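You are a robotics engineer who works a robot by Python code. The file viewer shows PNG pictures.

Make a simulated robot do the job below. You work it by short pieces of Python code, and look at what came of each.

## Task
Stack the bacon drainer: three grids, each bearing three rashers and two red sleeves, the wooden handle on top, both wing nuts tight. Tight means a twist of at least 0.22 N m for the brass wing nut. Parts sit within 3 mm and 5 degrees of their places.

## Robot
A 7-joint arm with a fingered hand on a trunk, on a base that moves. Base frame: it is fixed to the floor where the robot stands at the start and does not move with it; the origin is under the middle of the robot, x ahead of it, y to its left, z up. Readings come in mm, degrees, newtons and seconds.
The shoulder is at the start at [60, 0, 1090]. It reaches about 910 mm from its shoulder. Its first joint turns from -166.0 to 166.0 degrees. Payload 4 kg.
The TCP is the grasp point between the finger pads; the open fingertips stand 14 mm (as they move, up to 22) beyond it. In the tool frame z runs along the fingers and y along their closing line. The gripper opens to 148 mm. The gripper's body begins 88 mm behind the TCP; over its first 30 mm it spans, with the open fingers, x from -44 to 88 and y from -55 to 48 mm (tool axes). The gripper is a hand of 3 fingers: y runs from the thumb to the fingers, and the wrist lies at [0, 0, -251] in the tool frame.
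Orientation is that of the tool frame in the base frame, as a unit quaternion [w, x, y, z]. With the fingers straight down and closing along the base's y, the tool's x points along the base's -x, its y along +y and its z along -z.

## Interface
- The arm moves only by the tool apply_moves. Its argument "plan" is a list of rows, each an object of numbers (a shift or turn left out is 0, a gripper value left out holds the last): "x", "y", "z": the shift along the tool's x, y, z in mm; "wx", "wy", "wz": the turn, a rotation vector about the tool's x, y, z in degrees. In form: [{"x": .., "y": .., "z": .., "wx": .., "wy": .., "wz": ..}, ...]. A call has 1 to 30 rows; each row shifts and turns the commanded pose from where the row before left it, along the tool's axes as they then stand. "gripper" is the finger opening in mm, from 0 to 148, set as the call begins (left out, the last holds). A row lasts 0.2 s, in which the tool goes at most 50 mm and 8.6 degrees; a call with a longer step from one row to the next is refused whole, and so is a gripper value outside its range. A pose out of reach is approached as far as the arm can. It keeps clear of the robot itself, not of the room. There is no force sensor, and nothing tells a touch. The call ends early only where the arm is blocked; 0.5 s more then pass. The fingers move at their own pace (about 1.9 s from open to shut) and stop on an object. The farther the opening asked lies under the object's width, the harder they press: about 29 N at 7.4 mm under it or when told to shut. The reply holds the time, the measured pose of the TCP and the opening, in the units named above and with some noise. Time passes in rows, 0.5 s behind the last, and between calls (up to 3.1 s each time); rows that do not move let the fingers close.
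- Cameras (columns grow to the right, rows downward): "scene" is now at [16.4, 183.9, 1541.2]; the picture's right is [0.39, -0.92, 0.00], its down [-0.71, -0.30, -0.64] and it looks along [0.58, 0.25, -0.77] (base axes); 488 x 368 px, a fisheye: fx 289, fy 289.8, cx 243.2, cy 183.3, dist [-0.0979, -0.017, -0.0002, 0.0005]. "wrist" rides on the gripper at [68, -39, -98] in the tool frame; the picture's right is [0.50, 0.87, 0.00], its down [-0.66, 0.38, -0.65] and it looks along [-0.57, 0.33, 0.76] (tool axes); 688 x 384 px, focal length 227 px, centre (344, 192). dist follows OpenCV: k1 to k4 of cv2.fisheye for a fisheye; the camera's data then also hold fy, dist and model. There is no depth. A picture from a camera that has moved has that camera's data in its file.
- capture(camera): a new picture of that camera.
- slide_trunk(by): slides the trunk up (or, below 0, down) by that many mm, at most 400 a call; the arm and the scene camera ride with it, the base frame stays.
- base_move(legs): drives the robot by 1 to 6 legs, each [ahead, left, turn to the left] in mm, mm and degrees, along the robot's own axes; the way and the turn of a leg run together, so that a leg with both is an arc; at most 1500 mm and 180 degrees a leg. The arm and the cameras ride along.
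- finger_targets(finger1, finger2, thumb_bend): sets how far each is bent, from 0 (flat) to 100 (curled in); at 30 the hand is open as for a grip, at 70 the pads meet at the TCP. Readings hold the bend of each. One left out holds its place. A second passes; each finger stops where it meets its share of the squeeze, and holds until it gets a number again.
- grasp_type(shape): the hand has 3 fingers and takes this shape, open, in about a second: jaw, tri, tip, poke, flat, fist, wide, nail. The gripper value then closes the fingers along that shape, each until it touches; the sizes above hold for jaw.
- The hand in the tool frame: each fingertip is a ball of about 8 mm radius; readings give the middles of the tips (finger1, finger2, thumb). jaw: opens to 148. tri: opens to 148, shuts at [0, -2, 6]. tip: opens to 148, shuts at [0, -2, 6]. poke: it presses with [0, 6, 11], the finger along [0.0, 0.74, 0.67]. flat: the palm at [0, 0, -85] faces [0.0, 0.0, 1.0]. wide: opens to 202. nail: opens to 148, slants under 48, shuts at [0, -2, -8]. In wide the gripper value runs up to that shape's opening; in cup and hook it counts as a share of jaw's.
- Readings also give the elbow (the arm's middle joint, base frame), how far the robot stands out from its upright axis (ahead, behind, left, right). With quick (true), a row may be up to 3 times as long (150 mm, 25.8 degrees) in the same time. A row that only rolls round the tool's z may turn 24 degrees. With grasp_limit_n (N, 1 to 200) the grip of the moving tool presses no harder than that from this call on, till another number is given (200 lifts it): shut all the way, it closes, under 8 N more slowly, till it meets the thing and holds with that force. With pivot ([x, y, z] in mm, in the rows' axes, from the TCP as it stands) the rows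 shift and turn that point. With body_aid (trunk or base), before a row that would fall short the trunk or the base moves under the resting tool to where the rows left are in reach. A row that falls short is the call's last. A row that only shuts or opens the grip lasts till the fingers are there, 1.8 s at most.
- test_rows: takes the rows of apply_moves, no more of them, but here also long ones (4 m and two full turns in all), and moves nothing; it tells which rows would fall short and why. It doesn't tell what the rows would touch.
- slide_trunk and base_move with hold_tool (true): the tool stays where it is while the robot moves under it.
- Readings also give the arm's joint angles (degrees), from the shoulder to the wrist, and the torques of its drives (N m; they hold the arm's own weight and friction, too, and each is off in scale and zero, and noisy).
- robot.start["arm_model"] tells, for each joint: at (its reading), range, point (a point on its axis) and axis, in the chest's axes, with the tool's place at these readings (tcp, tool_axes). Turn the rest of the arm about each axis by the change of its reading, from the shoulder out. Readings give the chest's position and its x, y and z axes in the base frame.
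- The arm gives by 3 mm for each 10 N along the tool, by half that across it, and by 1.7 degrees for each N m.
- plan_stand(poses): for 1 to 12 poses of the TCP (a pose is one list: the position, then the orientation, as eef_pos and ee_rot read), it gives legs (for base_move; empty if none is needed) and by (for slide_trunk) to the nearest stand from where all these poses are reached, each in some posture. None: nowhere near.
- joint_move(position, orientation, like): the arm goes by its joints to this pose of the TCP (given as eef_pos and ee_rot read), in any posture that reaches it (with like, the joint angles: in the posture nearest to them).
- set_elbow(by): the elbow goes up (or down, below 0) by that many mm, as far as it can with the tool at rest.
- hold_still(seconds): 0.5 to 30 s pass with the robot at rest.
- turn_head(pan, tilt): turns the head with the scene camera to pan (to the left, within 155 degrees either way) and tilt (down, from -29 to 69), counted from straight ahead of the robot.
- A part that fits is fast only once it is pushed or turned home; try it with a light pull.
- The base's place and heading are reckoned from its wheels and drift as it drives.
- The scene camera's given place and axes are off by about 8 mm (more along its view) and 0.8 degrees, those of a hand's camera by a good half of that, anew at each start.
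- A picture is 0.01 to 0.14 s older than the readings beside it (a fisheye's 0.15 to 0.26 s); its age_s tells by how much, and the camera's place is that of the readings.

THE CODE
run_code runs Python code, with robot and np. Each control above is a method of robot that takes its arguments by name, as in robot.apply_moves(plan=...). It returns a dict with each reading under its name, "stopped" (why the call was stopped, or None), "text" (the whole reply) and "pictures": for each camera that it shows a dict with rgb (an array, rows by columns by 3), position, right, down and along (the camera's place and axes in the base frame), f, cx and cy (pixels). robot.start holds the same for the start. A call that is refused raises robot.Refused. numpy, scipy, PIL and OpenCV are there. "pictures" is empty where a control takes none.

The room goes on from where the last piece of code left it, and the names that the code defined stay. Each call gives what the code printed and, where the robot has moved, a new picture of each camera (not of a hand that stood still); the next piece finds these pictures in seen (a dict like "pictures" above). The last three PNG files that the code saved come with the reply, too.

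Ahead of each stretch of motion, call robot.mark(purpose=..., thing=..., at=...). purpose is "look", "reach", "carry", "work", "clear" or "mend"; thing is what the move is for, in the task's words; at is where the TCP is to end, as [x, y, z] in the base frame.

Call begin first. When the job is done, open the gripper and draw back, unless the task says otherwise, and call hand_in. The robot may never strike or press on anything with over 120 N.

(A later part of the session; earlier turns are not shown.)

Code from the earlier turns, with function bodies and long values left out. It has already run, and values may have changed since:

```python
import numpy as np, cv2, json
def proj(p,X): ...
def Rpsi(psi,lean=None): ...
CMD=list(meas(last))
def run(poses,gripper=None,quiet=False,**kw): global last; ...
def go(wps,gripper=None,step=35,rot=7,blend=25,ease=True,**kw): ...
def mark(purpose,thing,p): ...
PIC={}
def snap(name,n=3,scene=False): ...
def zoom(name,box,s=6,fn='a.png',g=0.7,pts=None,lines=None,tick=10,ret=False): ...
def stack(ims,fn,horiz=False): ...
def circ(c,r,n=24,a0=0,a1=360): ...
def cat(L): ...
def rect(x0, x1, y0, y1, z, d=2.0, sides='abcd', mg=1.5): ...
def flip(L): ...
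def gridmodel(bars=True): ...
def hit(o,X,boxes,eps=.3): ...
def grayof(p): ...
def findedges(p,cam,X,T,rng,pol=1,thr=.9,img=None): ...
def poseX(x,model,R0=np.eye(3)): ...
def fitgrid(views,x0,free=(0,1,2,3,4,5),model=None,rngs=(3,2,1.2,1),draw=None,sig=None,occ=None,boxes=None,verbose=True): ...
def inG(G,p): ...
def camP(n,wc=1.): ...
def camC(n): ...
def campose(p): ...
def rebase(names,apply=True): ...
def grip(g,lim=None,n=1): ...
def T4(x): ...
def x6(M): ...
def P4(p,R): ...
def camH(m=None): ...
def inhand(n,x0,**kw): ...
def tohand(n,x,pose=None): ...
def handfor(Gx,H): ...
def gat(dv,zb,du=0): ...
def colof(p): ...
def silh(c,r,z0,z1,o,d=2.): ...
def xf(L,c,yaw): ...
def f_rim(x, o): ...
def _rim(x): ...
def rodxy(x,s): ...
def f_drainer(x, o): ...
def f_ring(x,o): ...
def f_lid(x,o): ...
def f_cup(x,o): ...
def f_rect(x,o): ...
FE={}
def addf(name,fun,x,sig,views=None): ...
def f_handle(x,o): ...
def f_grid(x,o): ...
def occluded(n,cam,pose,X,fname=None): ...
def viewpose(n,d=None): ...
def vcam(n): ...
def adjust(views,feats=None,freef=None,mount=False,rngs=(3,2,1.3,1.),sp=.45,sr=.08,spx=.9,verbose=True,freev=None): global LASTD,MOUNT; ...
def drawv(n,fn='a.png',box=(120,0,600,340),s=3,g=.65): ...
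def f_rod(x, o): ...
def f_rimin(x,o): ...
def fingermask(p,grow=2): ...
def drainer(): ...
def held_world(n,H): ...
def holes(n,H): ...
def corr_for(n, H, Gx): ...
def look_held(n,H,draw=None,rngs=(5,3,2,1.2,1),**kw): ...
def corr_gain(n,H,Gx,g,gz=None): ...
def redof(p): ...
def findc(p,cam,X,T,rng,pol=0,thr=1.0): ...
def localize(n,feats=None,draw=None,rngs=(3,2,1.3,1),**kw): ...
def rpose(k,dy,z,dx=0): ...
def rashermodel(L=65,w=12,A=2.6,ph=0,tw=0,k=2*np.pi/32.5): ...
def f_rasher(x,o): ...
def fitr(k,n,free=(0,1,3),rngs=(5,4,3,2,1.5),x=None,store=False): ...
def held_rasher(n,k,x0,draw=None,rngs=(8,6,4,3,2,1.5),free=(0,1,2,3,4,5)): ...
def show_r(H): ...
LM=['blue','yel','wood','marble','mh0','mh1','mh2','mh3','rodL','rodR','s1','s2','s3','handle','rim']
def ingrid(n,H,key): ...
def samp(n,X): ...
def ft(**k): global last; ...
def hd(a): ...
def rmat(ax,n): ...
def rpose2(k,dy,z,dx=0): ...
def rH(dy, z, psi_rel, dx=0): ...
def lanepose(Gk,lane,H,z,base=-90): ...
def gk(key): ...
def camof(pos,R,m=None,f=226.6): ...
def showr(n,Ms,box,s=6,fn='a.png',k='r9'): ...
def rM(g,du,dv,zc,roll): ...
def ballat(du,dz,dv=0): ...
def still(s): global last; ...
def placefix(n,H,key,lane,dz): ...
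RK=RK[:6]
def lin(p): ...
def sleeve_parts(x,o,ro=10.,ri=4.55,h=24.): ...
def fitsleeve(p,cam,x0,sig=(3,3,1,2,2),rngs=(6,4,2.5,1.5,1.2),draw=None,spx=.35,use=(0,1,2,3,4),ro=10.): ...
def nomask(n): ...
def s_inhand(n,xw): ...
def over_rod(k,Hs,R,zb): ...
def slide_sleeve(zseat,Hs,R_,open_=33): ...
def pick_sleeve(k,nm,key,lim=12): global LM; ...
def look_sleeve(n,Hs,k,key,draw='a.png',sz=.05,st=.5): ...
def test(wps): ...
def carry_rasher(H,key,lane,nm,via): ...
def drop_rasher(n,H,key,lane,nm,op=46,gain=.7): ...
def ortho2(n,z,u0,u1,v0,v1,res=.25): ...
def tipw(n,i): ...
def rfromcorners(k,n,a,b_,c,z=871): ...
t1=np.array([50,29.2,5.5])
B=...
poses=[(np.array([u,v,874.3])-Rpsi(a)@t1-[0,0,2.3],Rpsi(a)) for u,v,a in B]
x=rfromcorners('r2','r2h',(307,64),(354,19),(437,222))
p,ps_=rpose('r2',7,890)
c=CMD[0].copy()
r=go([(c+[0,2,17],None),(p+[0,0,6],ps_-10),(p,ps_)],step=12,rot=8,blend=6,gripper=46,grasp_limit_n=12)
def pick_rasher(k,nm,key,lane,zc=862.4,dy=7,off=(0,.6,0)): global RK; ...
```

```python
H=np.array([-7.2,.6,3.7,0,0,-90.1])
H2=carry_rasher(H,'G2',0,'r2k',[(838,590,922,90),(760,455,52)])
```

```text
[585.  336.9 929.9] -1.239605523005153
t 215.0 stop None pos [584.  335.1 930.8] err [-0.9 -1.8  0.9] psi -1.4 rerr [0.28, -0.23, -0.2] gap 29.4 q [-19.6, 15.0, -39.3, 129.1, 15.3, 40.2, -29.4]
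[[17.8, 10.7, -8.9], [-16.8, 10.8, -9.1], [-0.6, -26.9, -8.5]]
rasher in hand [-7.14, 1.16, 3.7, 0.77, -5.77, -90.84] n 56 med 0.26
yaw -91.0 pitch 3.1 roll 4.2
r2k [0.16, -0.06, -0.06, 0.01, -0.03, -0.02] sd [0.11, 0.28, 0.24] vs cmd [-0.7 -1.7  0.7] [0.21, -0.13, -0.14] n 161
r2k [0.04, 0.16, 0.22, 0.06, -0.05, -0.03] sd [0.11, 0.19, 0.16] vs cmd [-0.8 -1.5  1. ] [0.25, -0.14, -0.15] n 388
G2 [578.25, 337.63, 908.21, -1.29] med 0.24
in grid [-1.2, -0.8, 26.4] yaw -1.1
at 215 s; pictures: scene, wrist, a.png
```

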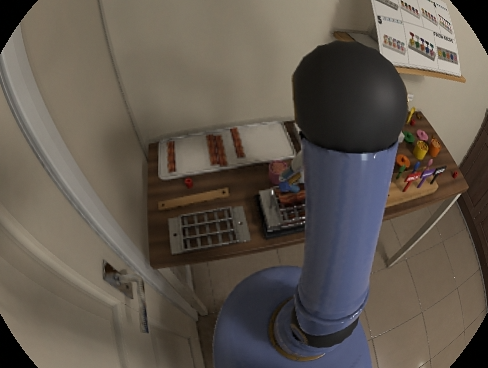

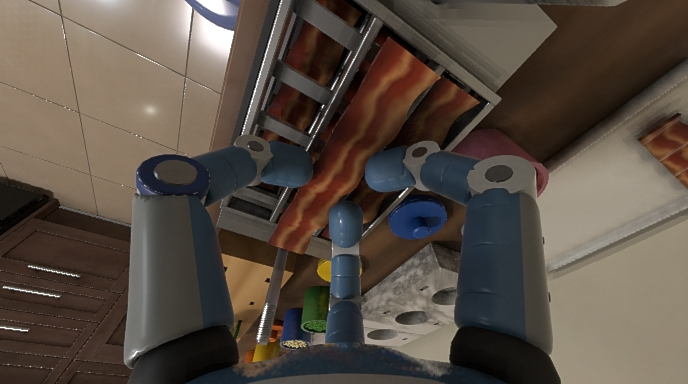

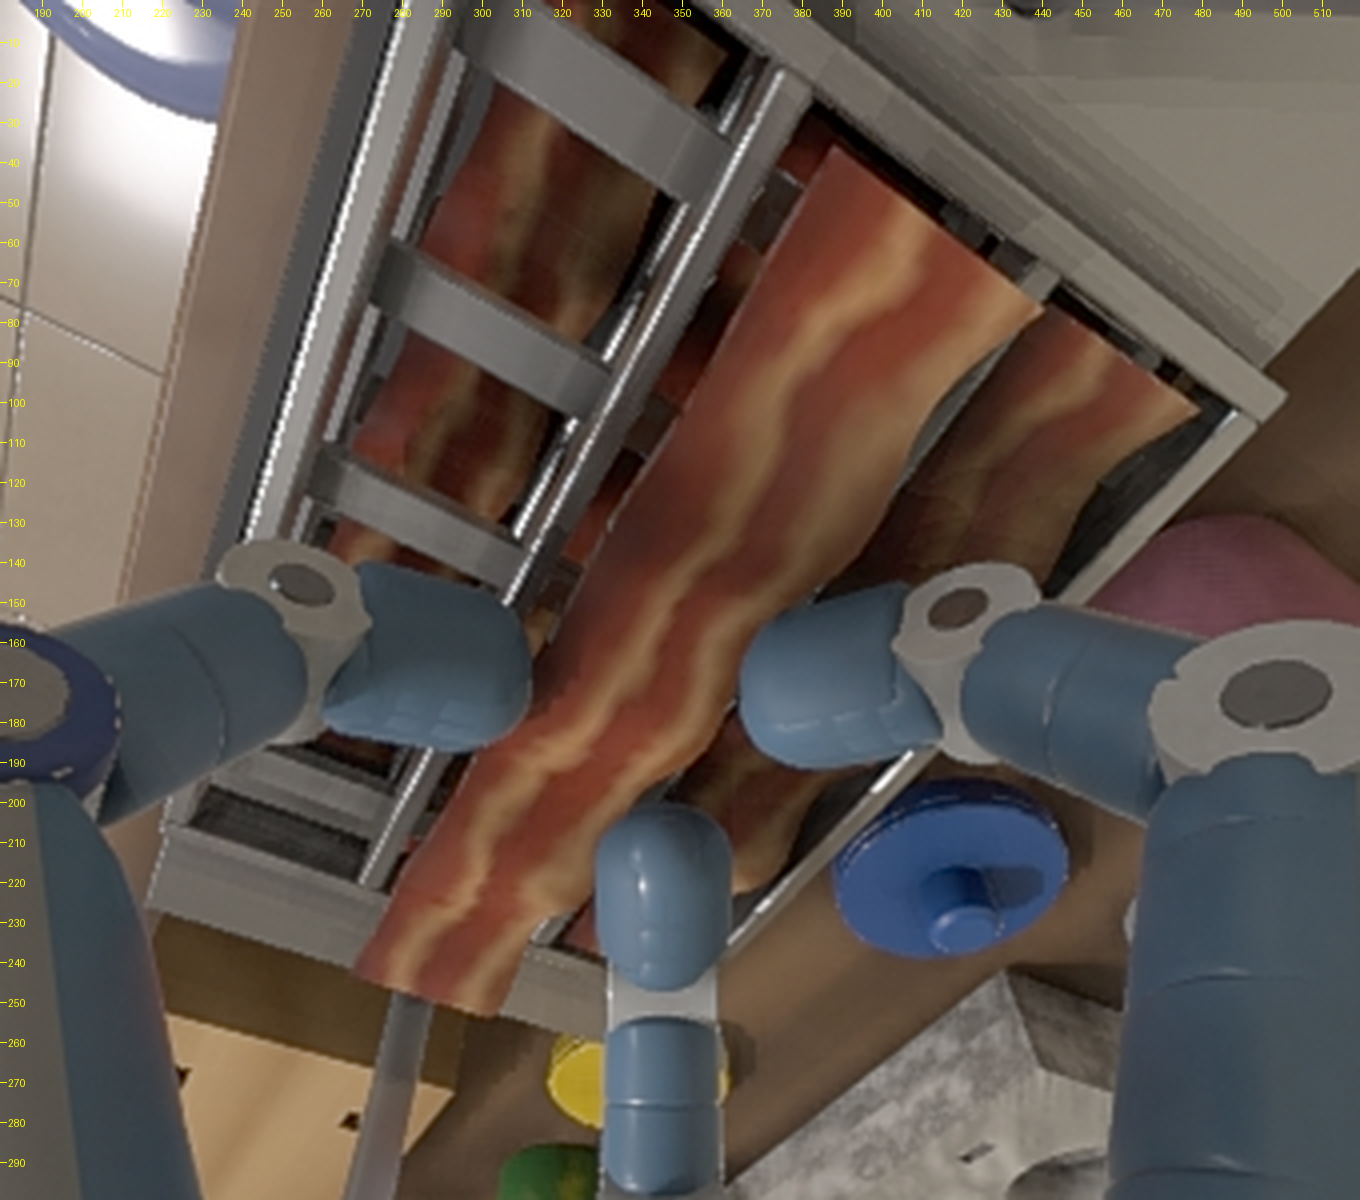

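```python
def grid6(n,key):
    x=fitgrid([(PIC[n],vcam(n))],gk(key),rngs=(3,2,1.2,1),model=gridmodel(False),occ=lambda cam,X:occluded(n,cam,viewpose(n),X)); return x
for n in ('r3e','r3f','r2k'): x=grid6(n,'G2')
assert abs(x[4])<2
drop_rasher('r2k',H,'G2',0,'r2l',gain=.6); grid6('r2l','G2')
```

```text
fit [578.11, 337.38, 907.72, 0.0, -0.53, -1.21] n [165] med 0.12
fit [578.19, 337.52, 907.76, 0.04, -0.42, -1.08] n [327] med 0.13
fit [578.3, 337.43, 908.69, 0.14, 0.74, -1.08] n [207] med 0.13
[585.8 337.8 919.5] [585.  336.9 929.9]
t 216.0 stop None pos [585.4 337.9 920.6] err [-0.4  0.1  1.1] psi -1.4 rerr [0.32, -0.07, -0.4] gap 29.4 q [-18.6, 16.8, -38.1, 129.5, 17.1, 38.5, -30.9]
[0.37, -7.98, -1.03, -4.47, 0.14, -0.04, 0.04]
t 217.3 stop None pos [585.4 338.1 920.4] err [-0.3  0.3  0.9] psi -1.4 rerr [0.32, -0.07, -0.4] gap 47.4 q [-18.6, 16.8, -38.1, 129.5, 17.1, 38.5, -30.9]
tips [[27.4, 15.8, -7.8], [-27.2, 15.4, -9.0], [0.2, -31.2, -8.2]] [61.0, 62.0, 50.0]
r2l [-0.47, -0.44, -0.08, 0.06, 0.07, -0.06] sd [0.05, 0.05, 0.1] vs cmd [-0.9 -0.7  0.7] [0.3, 0.03, -0.28] n 539
in grid [ 0.2 -0.1  9.9] -0.38600792888132673
fit [578.34, 337.94, 908.28, -0.15, -0.19, -1.14] n [392] med 0.14
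at 217 s; pictures: scene, wrist, a.png
```

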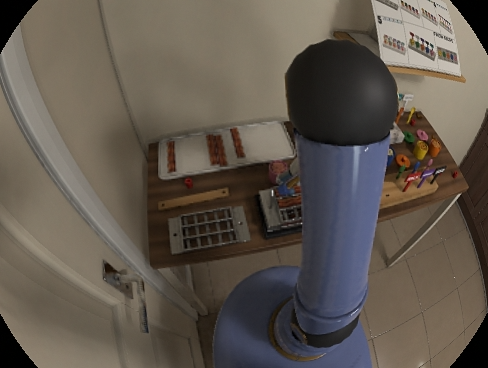

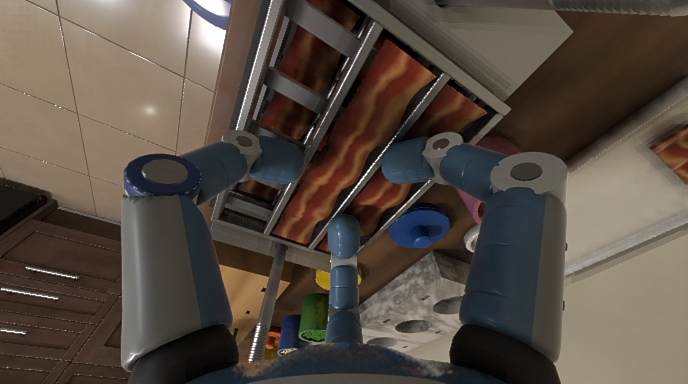

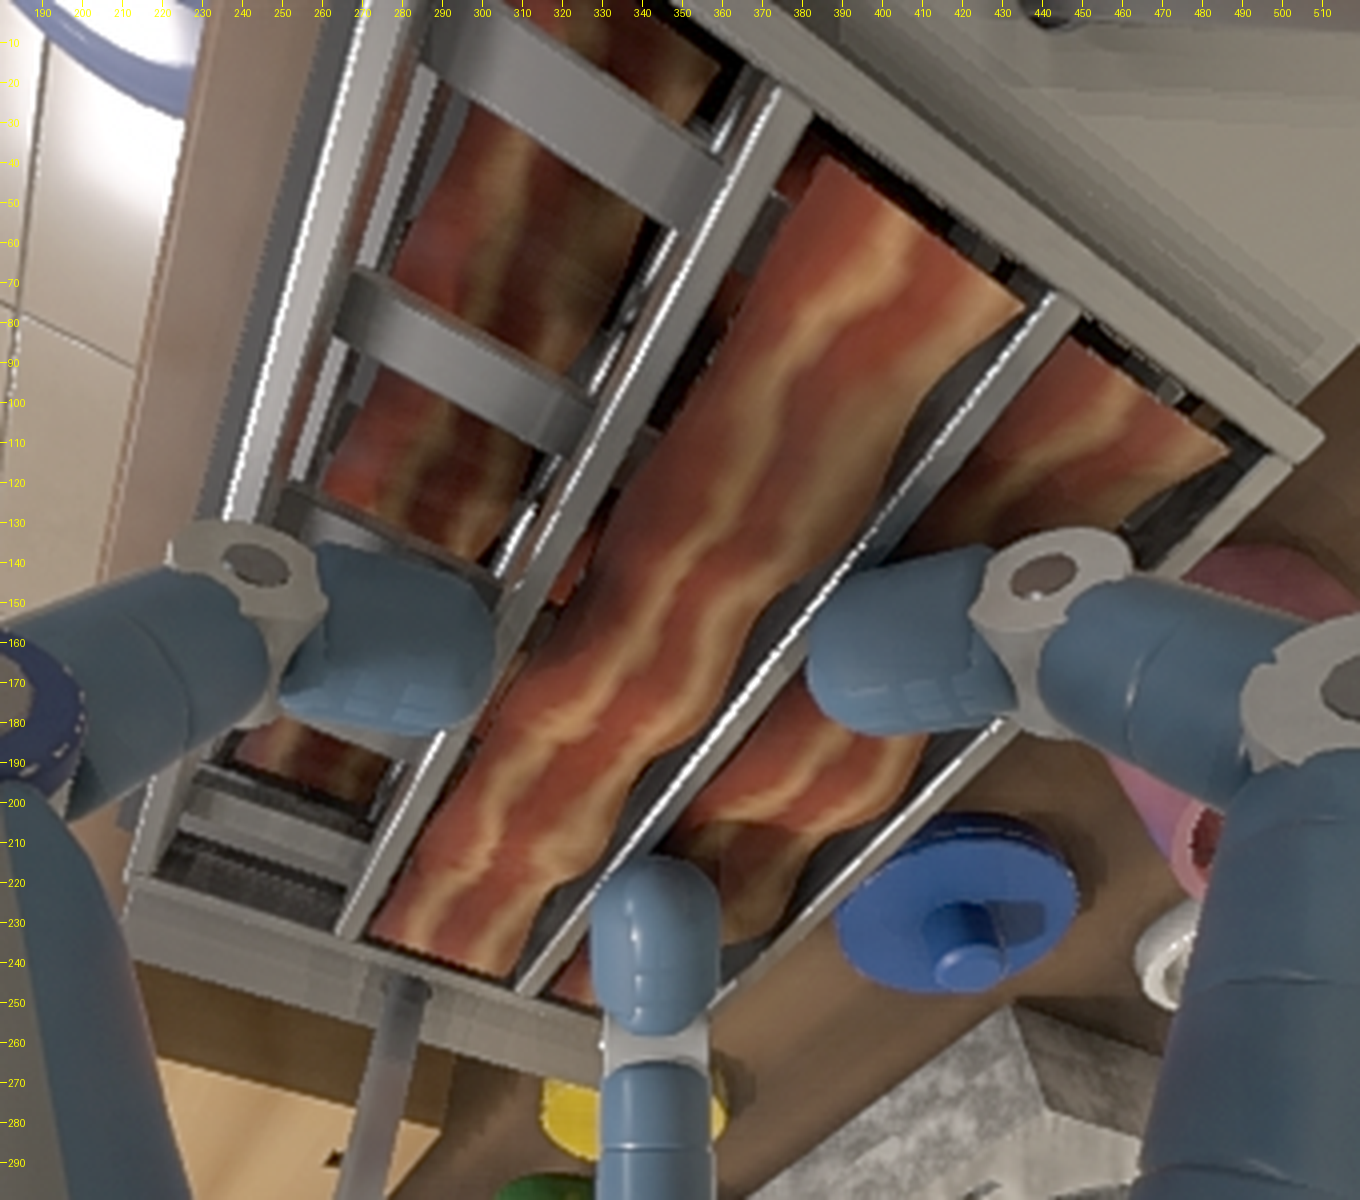

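```python
FE['r1']['x'][:4]=[849.5,669.3,869.4,-1.0]; FE['G2']['x']=np.array([578.3,337.7,908.2,-1.2]); FE['G2']['x0']=FE['G2']['x'].copy()
def to_rasher(k,nm,dy=7,z=890,via=None):
    p,ps_=rpose(k,dy,z); c=CMD[0].copy()
    mark('reach','rasher',rpose(k,dy,863)[0])
    via=via or [((690,362,c[2]+26),12),((790,(p[1]+400)/2+10,935),66)]
    r=go([(c+[10,0,20],None)]+via+[(p+[-6,-10,16],ps_-3),(p,ps_)],step=40,rot=8,blend=18); print(r['fingertips'])
    snap(nm,4); localize(nm,feats=LM+['pink']+RK); print(FE[k]['x'][:4],fitr(k,nm,store=True)[:4]); drawv(nm,'a.png')
to_rasher('r1','r1a',dy=5.5)
```

```text
t 220.9 stop None pos [850.1 674.4 892.4] err [ 0.5 -0.4  2.4] psi 89.2 rerr [0.05, 0.22, 0.17] gap 47.5 q [-26.2, 64.3, -9.4, 43.0, 9.0, 73.3, -70.0]
[[27.4, 15.8, -7.8], [-27.2, 15.4, -9.0], [0.2, -31.2, -8.2]]
r1a [0.09, -1.07, -0.05, -0.04, -0.0, 0.03] sd [0.24, 0.1, 0.18] vs cmd [ 0.6 -1.9  1.9] [0.02, 0.11, 0.11] n 102
[849.5 669.3 869.4  -1. ] [849.5 669.6 869.4  -1. ]
at 221 s; pictures: scene, wrist, a.png
```

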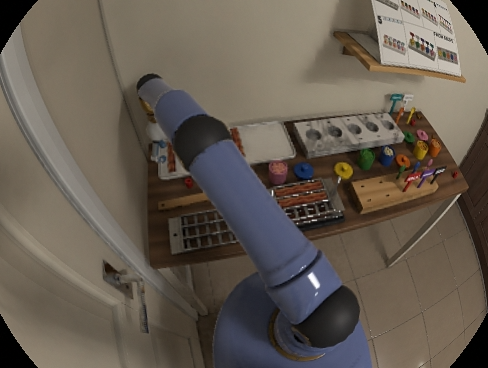

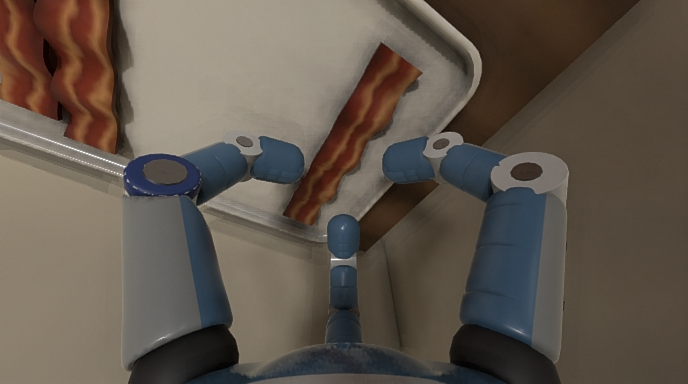

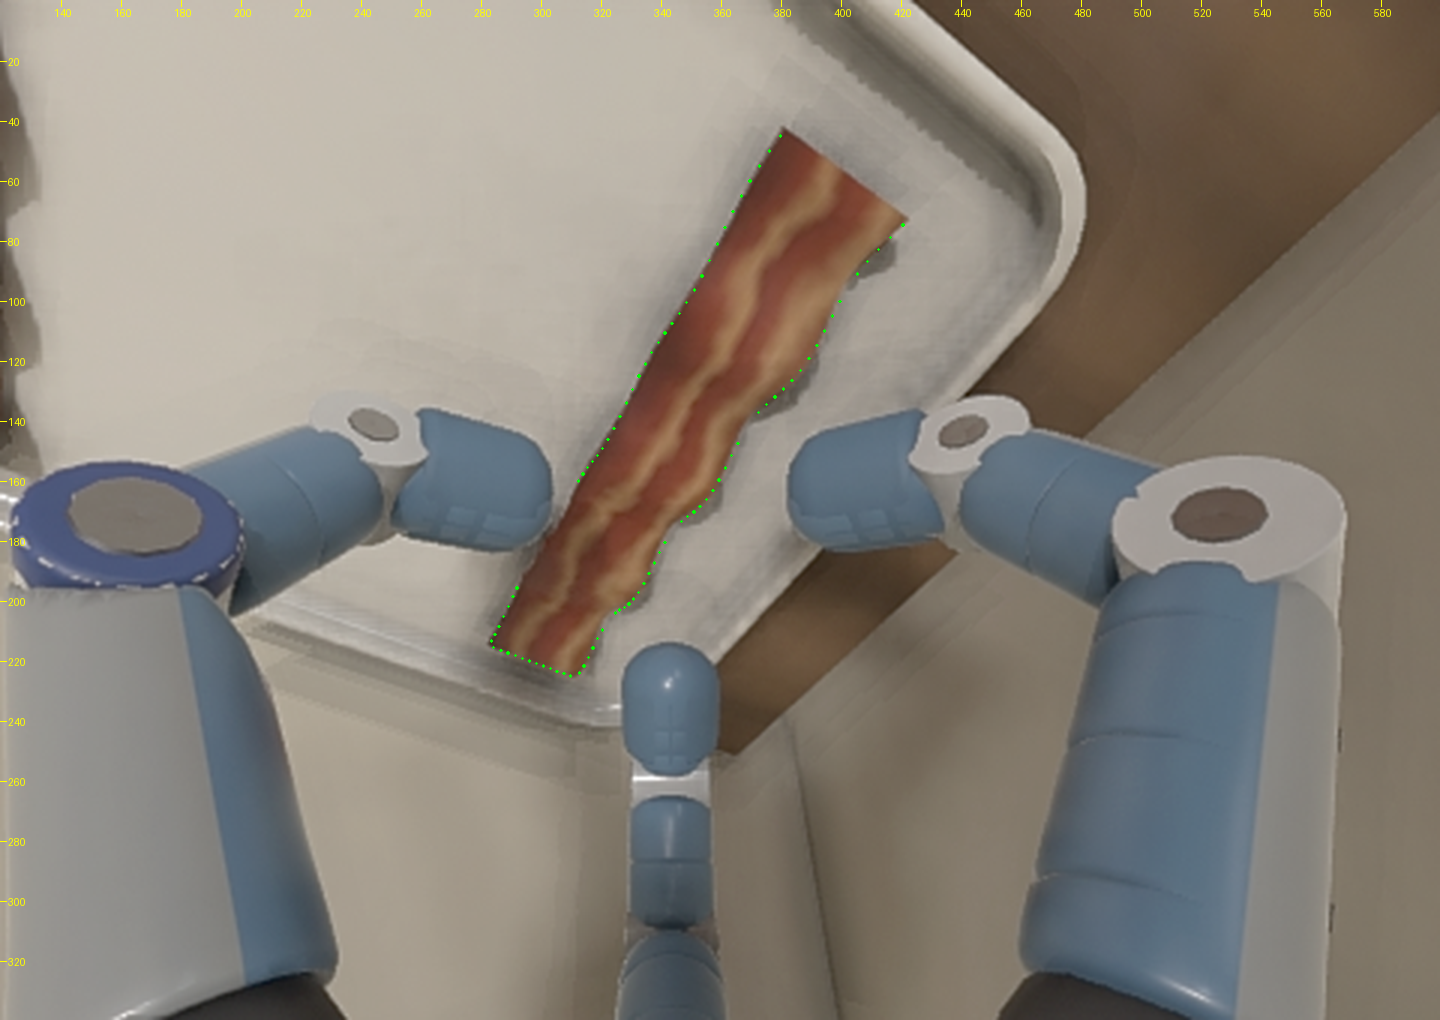

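```python
FE['r1']['x'][4]=65.4; FE['r1']['x'][0]=851; print(fitr('r1','r1a',store=True)[:4])
def pick_rasher(k,nm,key,lane,zc=862.4,dy=7,off=(0,.6,0),ease=0):
    global RK
    p,ps_=rpose(k,dy,zc); p=p+off; R_=Rpsi(ps_); z0=CMD[0][2]; e=hd(ps_)*ease
    P=[np.r_[p[:2],z] for z in (z0-.35*(z0-zc),zc+.3*(z0-zc),zc+3)]+([p+e*.5+[0,0,1.5]] if ease else [])+[p+e]; p=p+e
    r=run([(q,R_) for q in P]); print(r['fingertips'],r['joint torques'])
    r=run([(p,R_)]*3,gripper=0,grasp_limit_n=3.5); print(r['fingertips'],r['joint torques'])
    FE['rX']=dict(FE.pop(k),views=[]); RK=[q for q in RK if q!=k]
    snap(nm+'p',3); H=held_rasher(nm+'p','rX',rH(-6.5,4.3,0)); show_r(H)
    tp,tps=lanepose(gk(key),lane,H,gk(key)[2]+12); mark('carry','rasher',tp)
    r=run([(p+[0,0,dz],R_) for dz in (-2.5,-2.5,3,10,18)]); print(r['fingertips'],r['joint torques'])
    snap(nm+'q',3); H=held_rasher(nm+'q','rX',np.r_[H[:2],4.5,H[3:]]); show_r(H)
    stack([zoom(n,(230,20,480,280),3,ret=True) for n in (nm+'p',nm+'q')],'a.png',True); return H
H=pick_rasher('r1','r1','G2',-34,dy=6,ease=-7,off=(-.3,.8,0),zc=862.2)
```

```text
[852.  669.5 869.4  -0.8]
t 222.2 stop None pos [851.3 667.8 864.1] err [-0.4 -1.4  1.9] psi 89.2 rerr [0.14, 0.09, -0.04] gap 47.4 q [-25.6, 66.3, -9.0, 44.2, 8.9, 70.1, -70.6]
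[[27.4, 15.8, -7.8], [-27.2, 15.4, -9.0], [0.2, -31.2, -8.2]] [0.49, -20.33, -0.72, -6.11, -0.05, 0.03, 0.01]
t 223.7 stop None pos [851.3 668.  863.9] err [-0.5 -1.3  1.7] psi 89.2 rerr [0.14, 0.09, -0.04] gap 31.9 q [-25.6, 66.3, -9.0, 44.2, 8.9, 70.1, -70.5]
[[18.4, 11.3, -8.0], [-18.8, 12.4, -8.4], [0.2, -26.0, -7.9]] [0.36, -20.02, -0.82, -6.66, -0.01, 0.11, 0.02]
rasher in hand [-6.35, -0.33, 3.93, -0.63, -1.59, -91.23] n 78 med 0.27
yaw -91.2 pitch 1.4 roll 0.6
t 225.1 stop None pos [852.1 668.8 882.8] err [ 0.3 -0.5  2.6] psi 89.2 rerr [0.14, 0.09, -0.04] gap 31.0 q [-25.5, 65.0, -8.9, 43.4, 8.7, 72.1, -70.3]
[[19.5, 10.7, -7.8], [-17.8, 11.1, -8.3], [0.1, -27.7, -8.3]] [0.5, -19.65, -0.69, -6.71, -0.03, 0.09, 0.03]
rasher in hand [-6.69, -0.26, 3.2, -1.14, -2.62, -90.45] n 83 med 0.37
yaw -90.5 pitch 2.4 roll 1.0
at 225 s; pictures: scene, wrist, a.png
```

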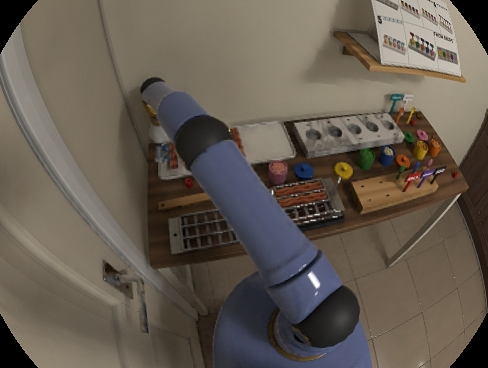

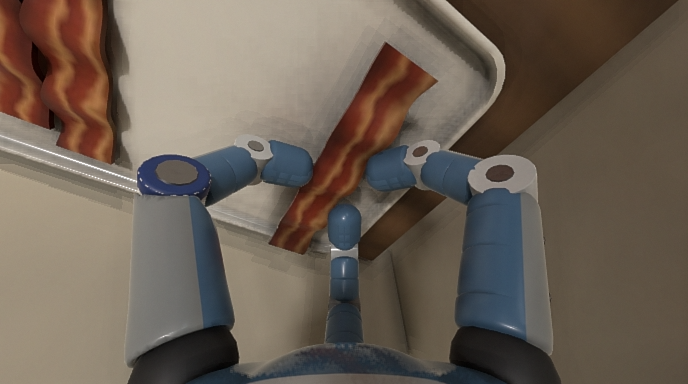

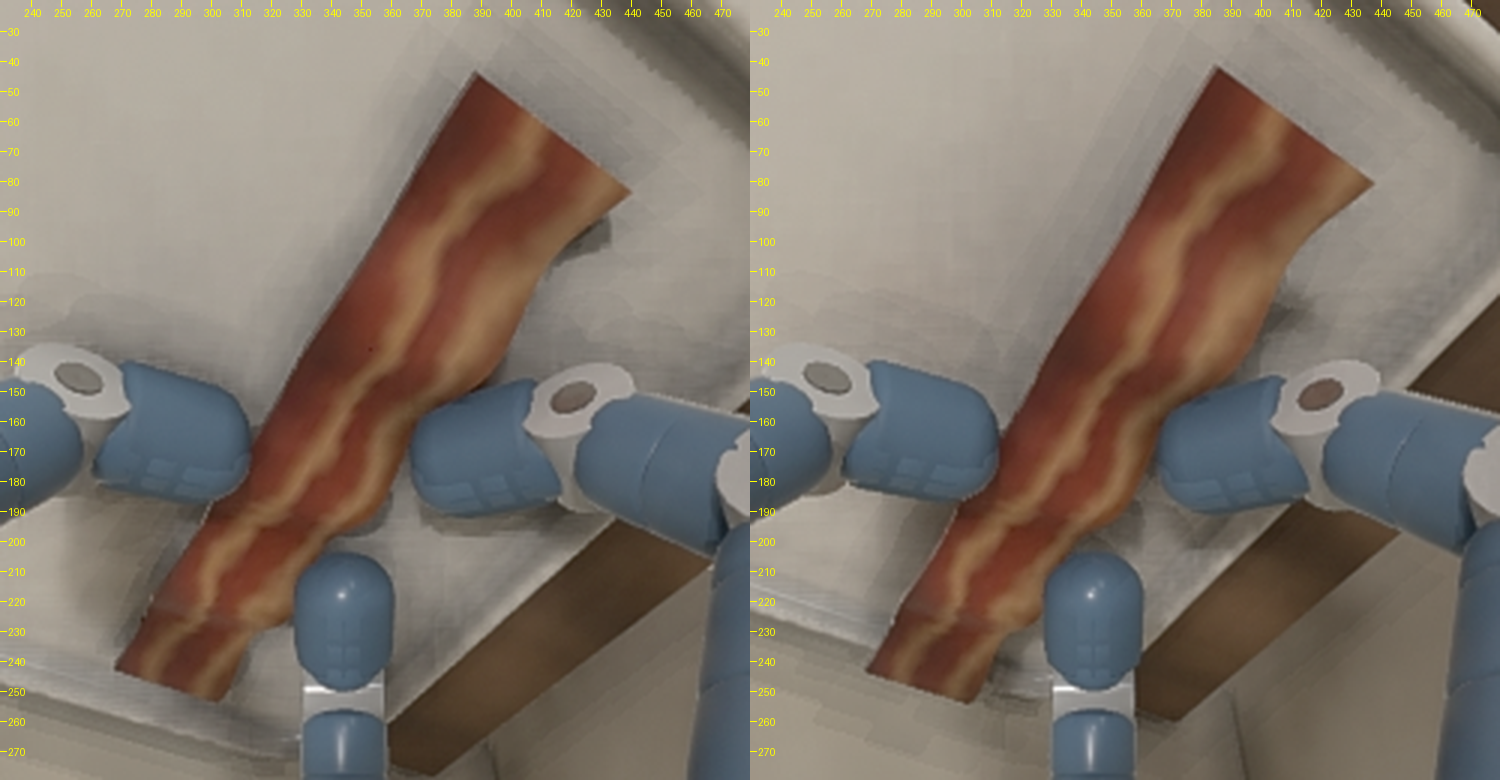

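```python
H=np.array([-7.2,-.6,3.7,0,0,-90.3])
H2=carry_rasher(H,'G2',-34,'r1k',[(836,635,922,84),(765,470,50)])
```

```text
[551.5 338.9 929.7] -0.9000000000000057
t 229.2 stop None pos [551.9 338.9 930.5] err [ 0.4 -0.   0.8] psi -0.9 rerr [0.1, 0.06, -0.03] gap 30.9 q [-21.0, 9.8, -40.4, 135.2, 10.7, 37.8, -26.9]
[[19.5, 10.7, -7.8], [-18.4, 11.4, -9.1], [0.1, -27.7, -8.3]]
rasher in hand [-7.14, 0.27, 3.7, 1.96, -1.39, -90.09] n 42 med 0.34
yaw -90.1 pitch -0.4 roll 2.1
r1k [0.08, 0.44, 0.37, -0.01, -0.01, -0.04] sd [0.1, 0.07, 0.18] vs cmd [-0.2  0.1  1.8] [0.11, 0.01, -0.03] n 237
r1k [0.08, 0.43, 0.32, -0.01, -0.02, -0.05] sd [0.09, 0.06, 0.15] vs cmd [-0.2  0.1  1.8] [0.1, -0.0, -0.04] n 536
G2 [578.32, 337.82, 908.26, -1.15] med 0.15
in grid [-34.1, 0.8, 26.9] yaw 0.1
at 229 s; pictures: scene, wrist, a.png
```

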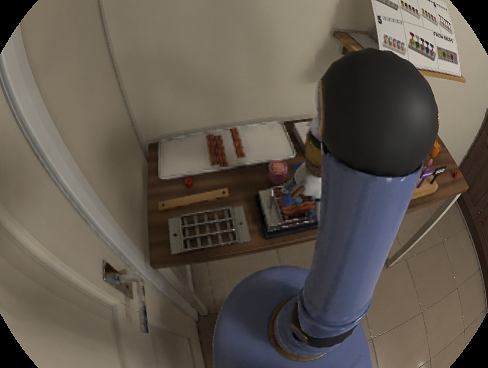

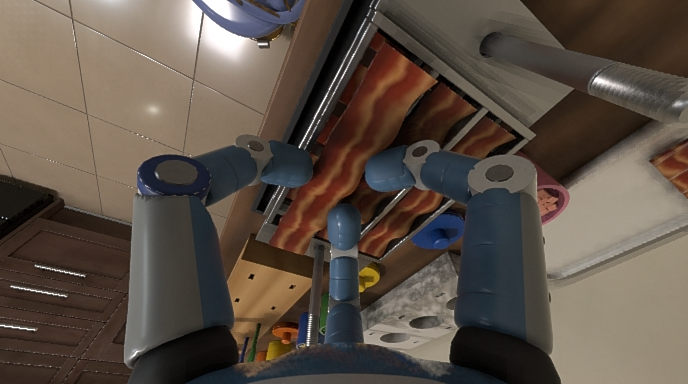

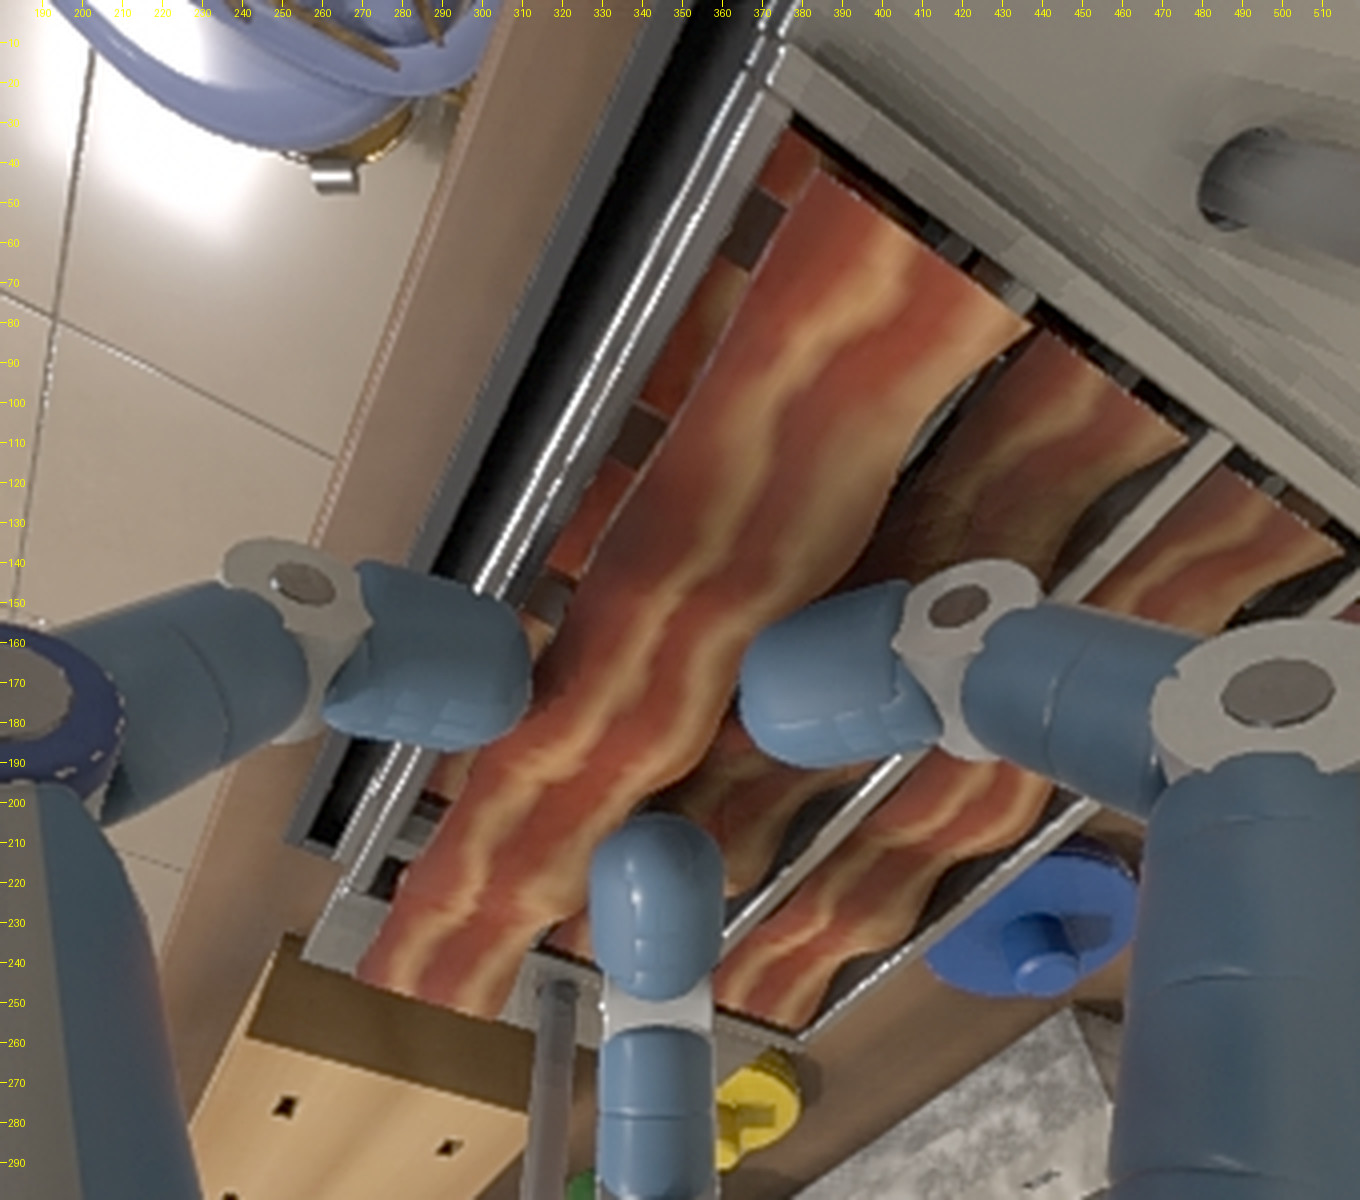

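```python
drop_rasher('r1k',H,'G2',-34,'r1l',gain=.6); grid6('r1l','G2')
```

```text
[551.6 338.9 918.8] [551.5 338.9 929.7]
t 230.2 stop None pos [552.3 338.4 920.1] err [ 0.6 -0.5  1.3] psi -0.9 rerr [0.03, 0.16, -0.12] gap 30.9 q [-19.7, 11.9, -39.4, 135.8, 13.1, 35.9, -29.2]
[0.4, -7.23, -0.85, -4.3, 0.04, 0.02, 0.01]
t 231.5 stop None pos [552.3 338.5 920.2] err [ 0.7 -0.4  1.4] psi -0.8 rerr [0.1, 0.06, 0.04] gap 47.5 q [-19.8, 11.9, -39.4, 135.8, 13.0, 35.9, -29.2]
tips [[27.3, 15.5, -7.4], [-26.7, 14.5, -8.2], [0.0, -30.8, -7.9]] [61.0, 62.0, 50.0]
r1l [-0.57, -0.01, 0.32, -0.01, 0.02, -0.07] sd [0.06, 0.05, 0.11] vs cmd [-0.4 -0.2  1.4] [0.09, 0.09, -0.09] n 671
in grid [-35.7   1.4  11.7] 0.8720386986104671
fit [578.38, 337.8, 908.24, -0.01, -0.01, -1.09] n [457] med 0.14
at 232 s; pictures: scene, wrist, a.png
```

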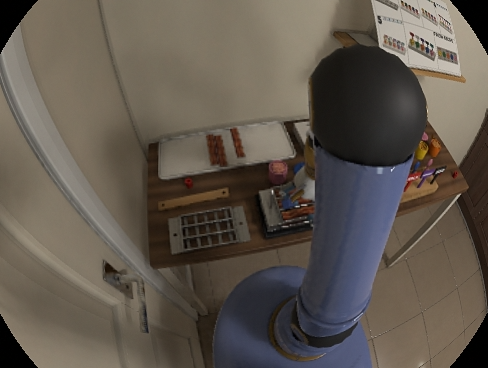

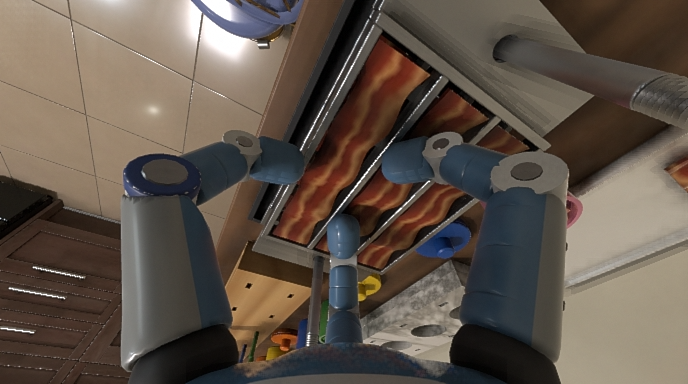

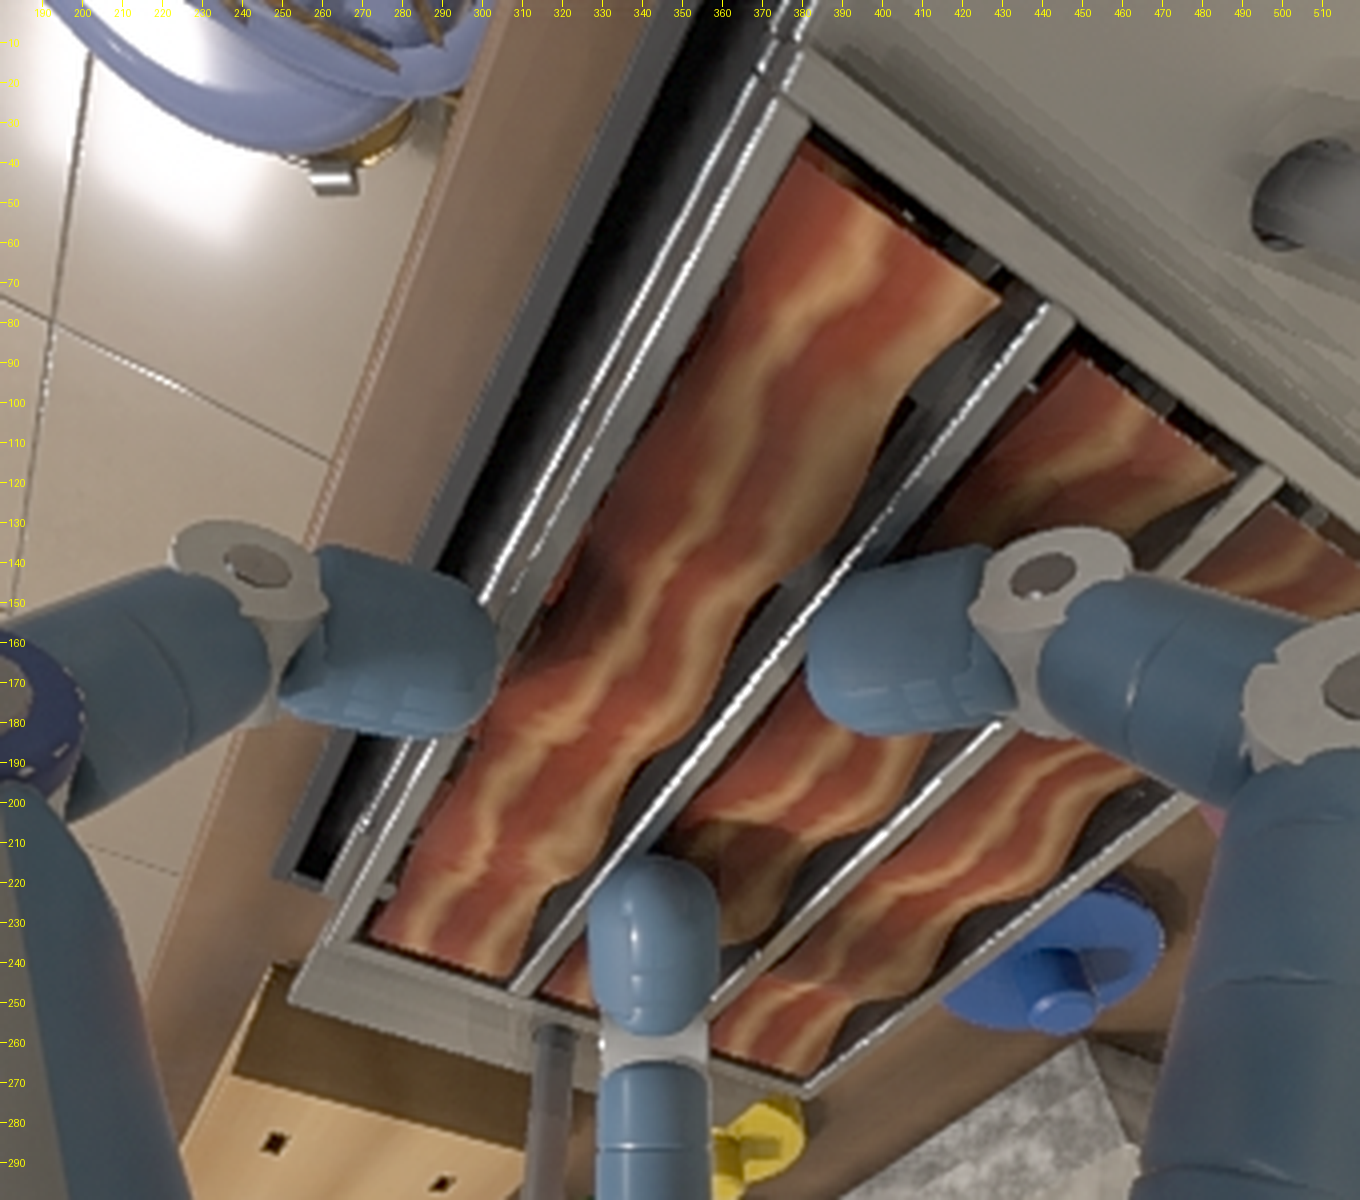

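```python
c=CMD[0].copy(); mark('clear','rasher',(655,348,962))
r=go([(c+[6,0,24],None),((655,348,962),6)],step=36,blend=14)
s=FE['s1']['x']; p=np.r_[s[:2]+[-.2,.5],881.3]; R_=Rpsi(28.5)
mark('reach','red sleeve',p)
last=robot.grasp_type(shape='jaw'); snap('s1z',3)
r=go([((705,420,962),14),((728,590,935),27),(np.r_[p[:2],905],28.5),(p,28.5)],step=36,blend=12,gripper=33,grasp_limit_n=12); print(r['fingertips'])
Hs=pick_sleeve('s1','s1','G2')
```

```text
t 233.0 stop None pos [654.8 348.  963.5] err [-0.2 -0.   1.5] psi 5.9 rerr [-0.16, 0.02, -0.13] gap 47.3 q [-20.8, 21.0, -37.9, 113.9, 16.4, 50.5, -32.0]
t 236.7 stop None pos [732.8 622.2 884. ] err [ 1.5 -0.8  2.7] psi 28.4 rerr [-0.08, -0.08, -0.13] gap 32.5 q [-38.4, 42.1, -22.6, 92.0, 19.5, 49.8, -20.3]
[[17.9, 11.1, 5.5], [-17.8, 11.1, 5.3], [0.5, -24.9, 6.1]]
s1b [-0.09, -0.58, 0.51, -0.01, 0.02, -0.11] sd [0.06, 0.21, 0.21] vs cmd [ 0.9 -1.8  2.5] [-0.08, -0.04, -0.22] n 165
sleeve [731.82, 622.64, 884.2, -0.01, -0.04] bottom [731.84, 622.64, 860.2] 0:8/-0.56 1:12/0.16 2:12/0.28 3:13/-0.08 4:17/-0.28
off [-0.3  1.4  0.4]
t 237.8 stop None pos [732.3 622.2 884.8] err [ 1.1 -0.8  3.5] psi 28.4 rerr [-0.08, -0.08, -0.13] gap 15.8 q [-38.3, 42.1, -22.5, 91.9, 19.6, 49.8, -20.3]
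tips [[13.5, 7.9, 6.2], [-11.5, 6.8, 6.1], [-0.2, -16.4, 5.8]] [66.0, 67.0, 65.0]
s1c [0.42, -0.23, 0.32, 0.04, 0.01, -0.12] sd [0.06, 0.24, 0.23] vs cmd [ 1.4 -1.3  2.6] [-0.01, -0.06, -0.24] n 188
sleeve [732.6, 622.5, 884.2, -0.01, -0.08] bottom [732.64, 622.5, 860.2] 0:24/-0.25 1:11/-0.19 2:19/0.24 4:15/-0.20
Hs [ 0.3  0.7  0.3 -0.  -0.   0. ]
at 238 s; pictures: scene, wrist, a.png
```

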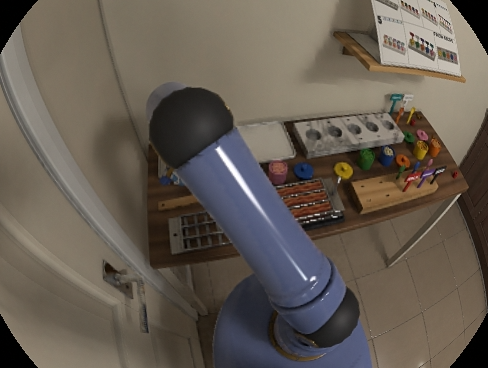

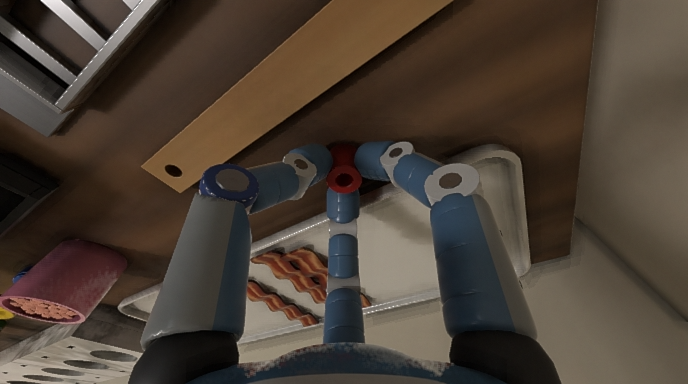

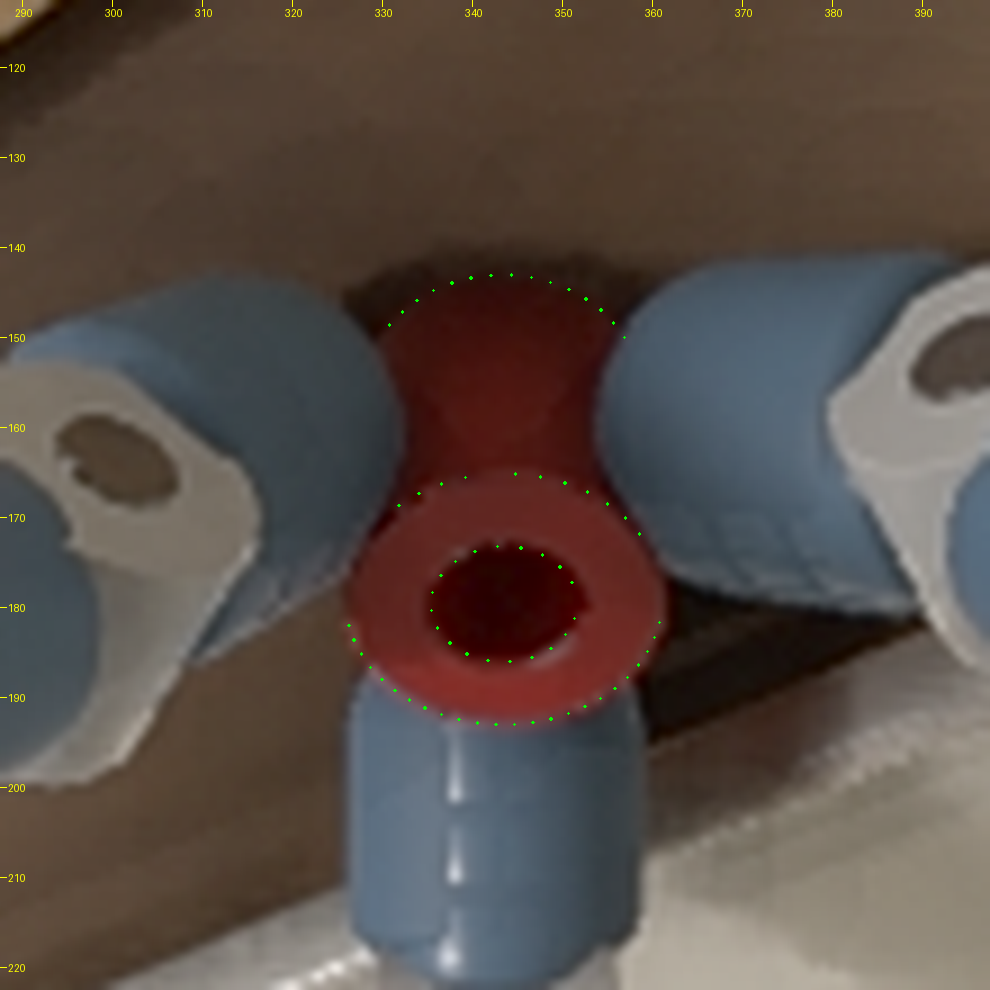

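```python
def f_rod2(x,o):   # u,v,top,r ; visible from RODZ up
    c=np.array([x[0],x[1],0.]); S=silh(c,x[3],0,1,o,1/36.); S=[(np.c_[a[:,:2],RODZ+a[:,2]*(x[2]-RODZ-2)],t) for a,t in S]
    e=c-o; a=np.degrees(np.arctan2(e[1],e[0]))
    return cat(S+[circ(c+[0,0,x[2]],x[3],16,a-80,a+80)])
RODZ=916
for k in ('rodL','rodR'):
    old=FE[k]['x'].copy(); addf(k,f_rod2,old[:4],[1,1,.3,.1])
localize('s1z',feats=LM+['G2','pink']+RK[2:])
RX={k:FE[k]['x'].copy() for k in ('rodL','rodR')}
adjust(['r1k','r1l','r2k','r2l','s1z','r3z'],feats=LM+['G2','pink'],freef=['rodL','rodR','G2'],rngs=(2,1.3,1))
print(RX)
```

```text
s1z [-0.33, 0.29, 0.06, 0.03, -0.07, -0.08] sd [0.07, 0.11, 0.12] vs cmd [-1.   0.2  1.4] [-0.08, -0.13, -0.17] n 738
r1k [0.1, 0.26, 0.3, 0.0, -0.03, -0.03] sd [0.08, 0.11, 0.13] vs cmd [-0.2 -0.1  1.8] [0.12, -0.01, -0.02] n 536
r1l [-0.55, -0.17, 0.32, 0.01, 0.02, -0.05] sd [0.08, 0.11, 0.13] vs cmd [-0.4 -0.3  1.4] [0.11, 0.09, -0.08] n 679
r2k [0.01, 0.22, 0.25, 0.05, -0.04, -0.02] sd [0.08, 0.11, 0.14] vs cmd [-0.9 -1.4  1. ] [0.25, -0.14, -0.14] n 413
r2l [-0.43, -0.66, -0.15, 0.06, 0.06, -0.03] sd [0.07, 0.11, 0.13] vs cmd [-0.8 -0.9  0.6] [0.3, 0.02, -0.24] n 568
s1z [-0.23, 0.19, -0.14, -0.02, -0.03, -0.1] sd [0.1, 0.12, 0.15] vs cmd [-0.9  0.1  1.2] [-0.13, -0.09, -0.19] n 715
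r3z [0.22, 0.26, -0.06, -0.03, -0.03, -0.04] sd [0.1, 0.11, 0.14] vs cmd [-0.4  0.1  1.5] [0.06, -0.2, 0.01] n 713
rodL [581.09, 426.33, 989.02, 3.98] med 0.13
rodR [576.99, 250.26, 989.3, 4.04] med 0.15
G2 [578.35, 337.67, 908.25, -1.13] med 0.24
{'rodL': array([580.9, 426.5, 989. ,   4. ]), 'rodR': array([576.9, 250.5, 989.3,   4. ])}
at 238 s; pictures: none, as the robot has not moved
```

```python
for k in RX: FE[k]['x']=(FE[k]['x']+RX[k])/2; FE[k]['x0']=FE[k]['x'].copy()
def look_sleeve(n,Hs,k,key,draw='a.png',sz=.05,st=.5):
    snap(n,5); PIC[n]['held']=[('sleeve',Hs)]
    H2=fitsleeve(nomask(n),camH(),Hs,sig=(2,2,sz,st,st),use=(0,1,2,4),rngs=(3,2,1.5,1.2),ro=9.9)
    localize(n,feats=LM+[key,'pink'],rngs=(3,2,1.3,1)); M=held_world(n,H2); bot=(M@[0,0,-24,1])[:3]
    print('bottom-rod',np.round(bot-FE[k]['x'][:3],2).tolist(),'tilt',np.round(np.degrees(M[:2,2]),2).tolist())
    if draw:
        cam=vcam(n); rx=FE[k]['x']; q=np.vstack([proj(cam,f_rod2(rx,cam['position'])[0])]+[proj(camH(),P[0][0]) for P in sleeve_parts(H2,camH()['position'])])
        zoom(n,(293,90,393,205),7,draw,pts=q)
    return H2,bot-FE[k]['x'][:3]
p=over_rod('rodL',Hs,R_,FE['rodL']['x'][2]+3.3)+[.6,.3,0]; print(p)
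mark('carry','red sleeve',over_rod('rodL',Hs,R_,914))
c=CMD[0].copy()
r=go([(c+[-2,-2,45],None),((670,530,1010),None),(p+[14,18,15],None),(p+[0,0,7],None),(p,None)],step=34,blend=12)
H2,e=look_sleeve('s1d',Hs,'rodL','G2')
```

```text
[ 581.7  425.9 1016. ]
t 240.4 stop None pos [ 582.5  425.4 1015.6] err [ 0.8 -0.5 -0.4] psi 28.4 rerr [0.01, -0.16, -0.13] gap 16.9 q [-34.9, 0.1, -35.2, 125.6, 0.1, 54.2, -29.0]
sleeve [1.13, 0.44, 0.32, -1.34, -0.67] bottom [1.41, -0.12, -23.67] 0:24/-0.05 1:12/-0.03 2:15/0.17 4:15/-0.17
s1d [0.34, 0.09, -0.17, 0.02, -0.04, -0.11] sd [0.11, 0.11, 0.14] vs cmd [ 0.5 -0.3  0.3] [0.03, -0.12, -0.21] n 882
bottom-rod [2.49, -0.25, 3.58] tilt [-1.35, 0.83]
at 240 s; pictures: scene, wrist, a.png
```

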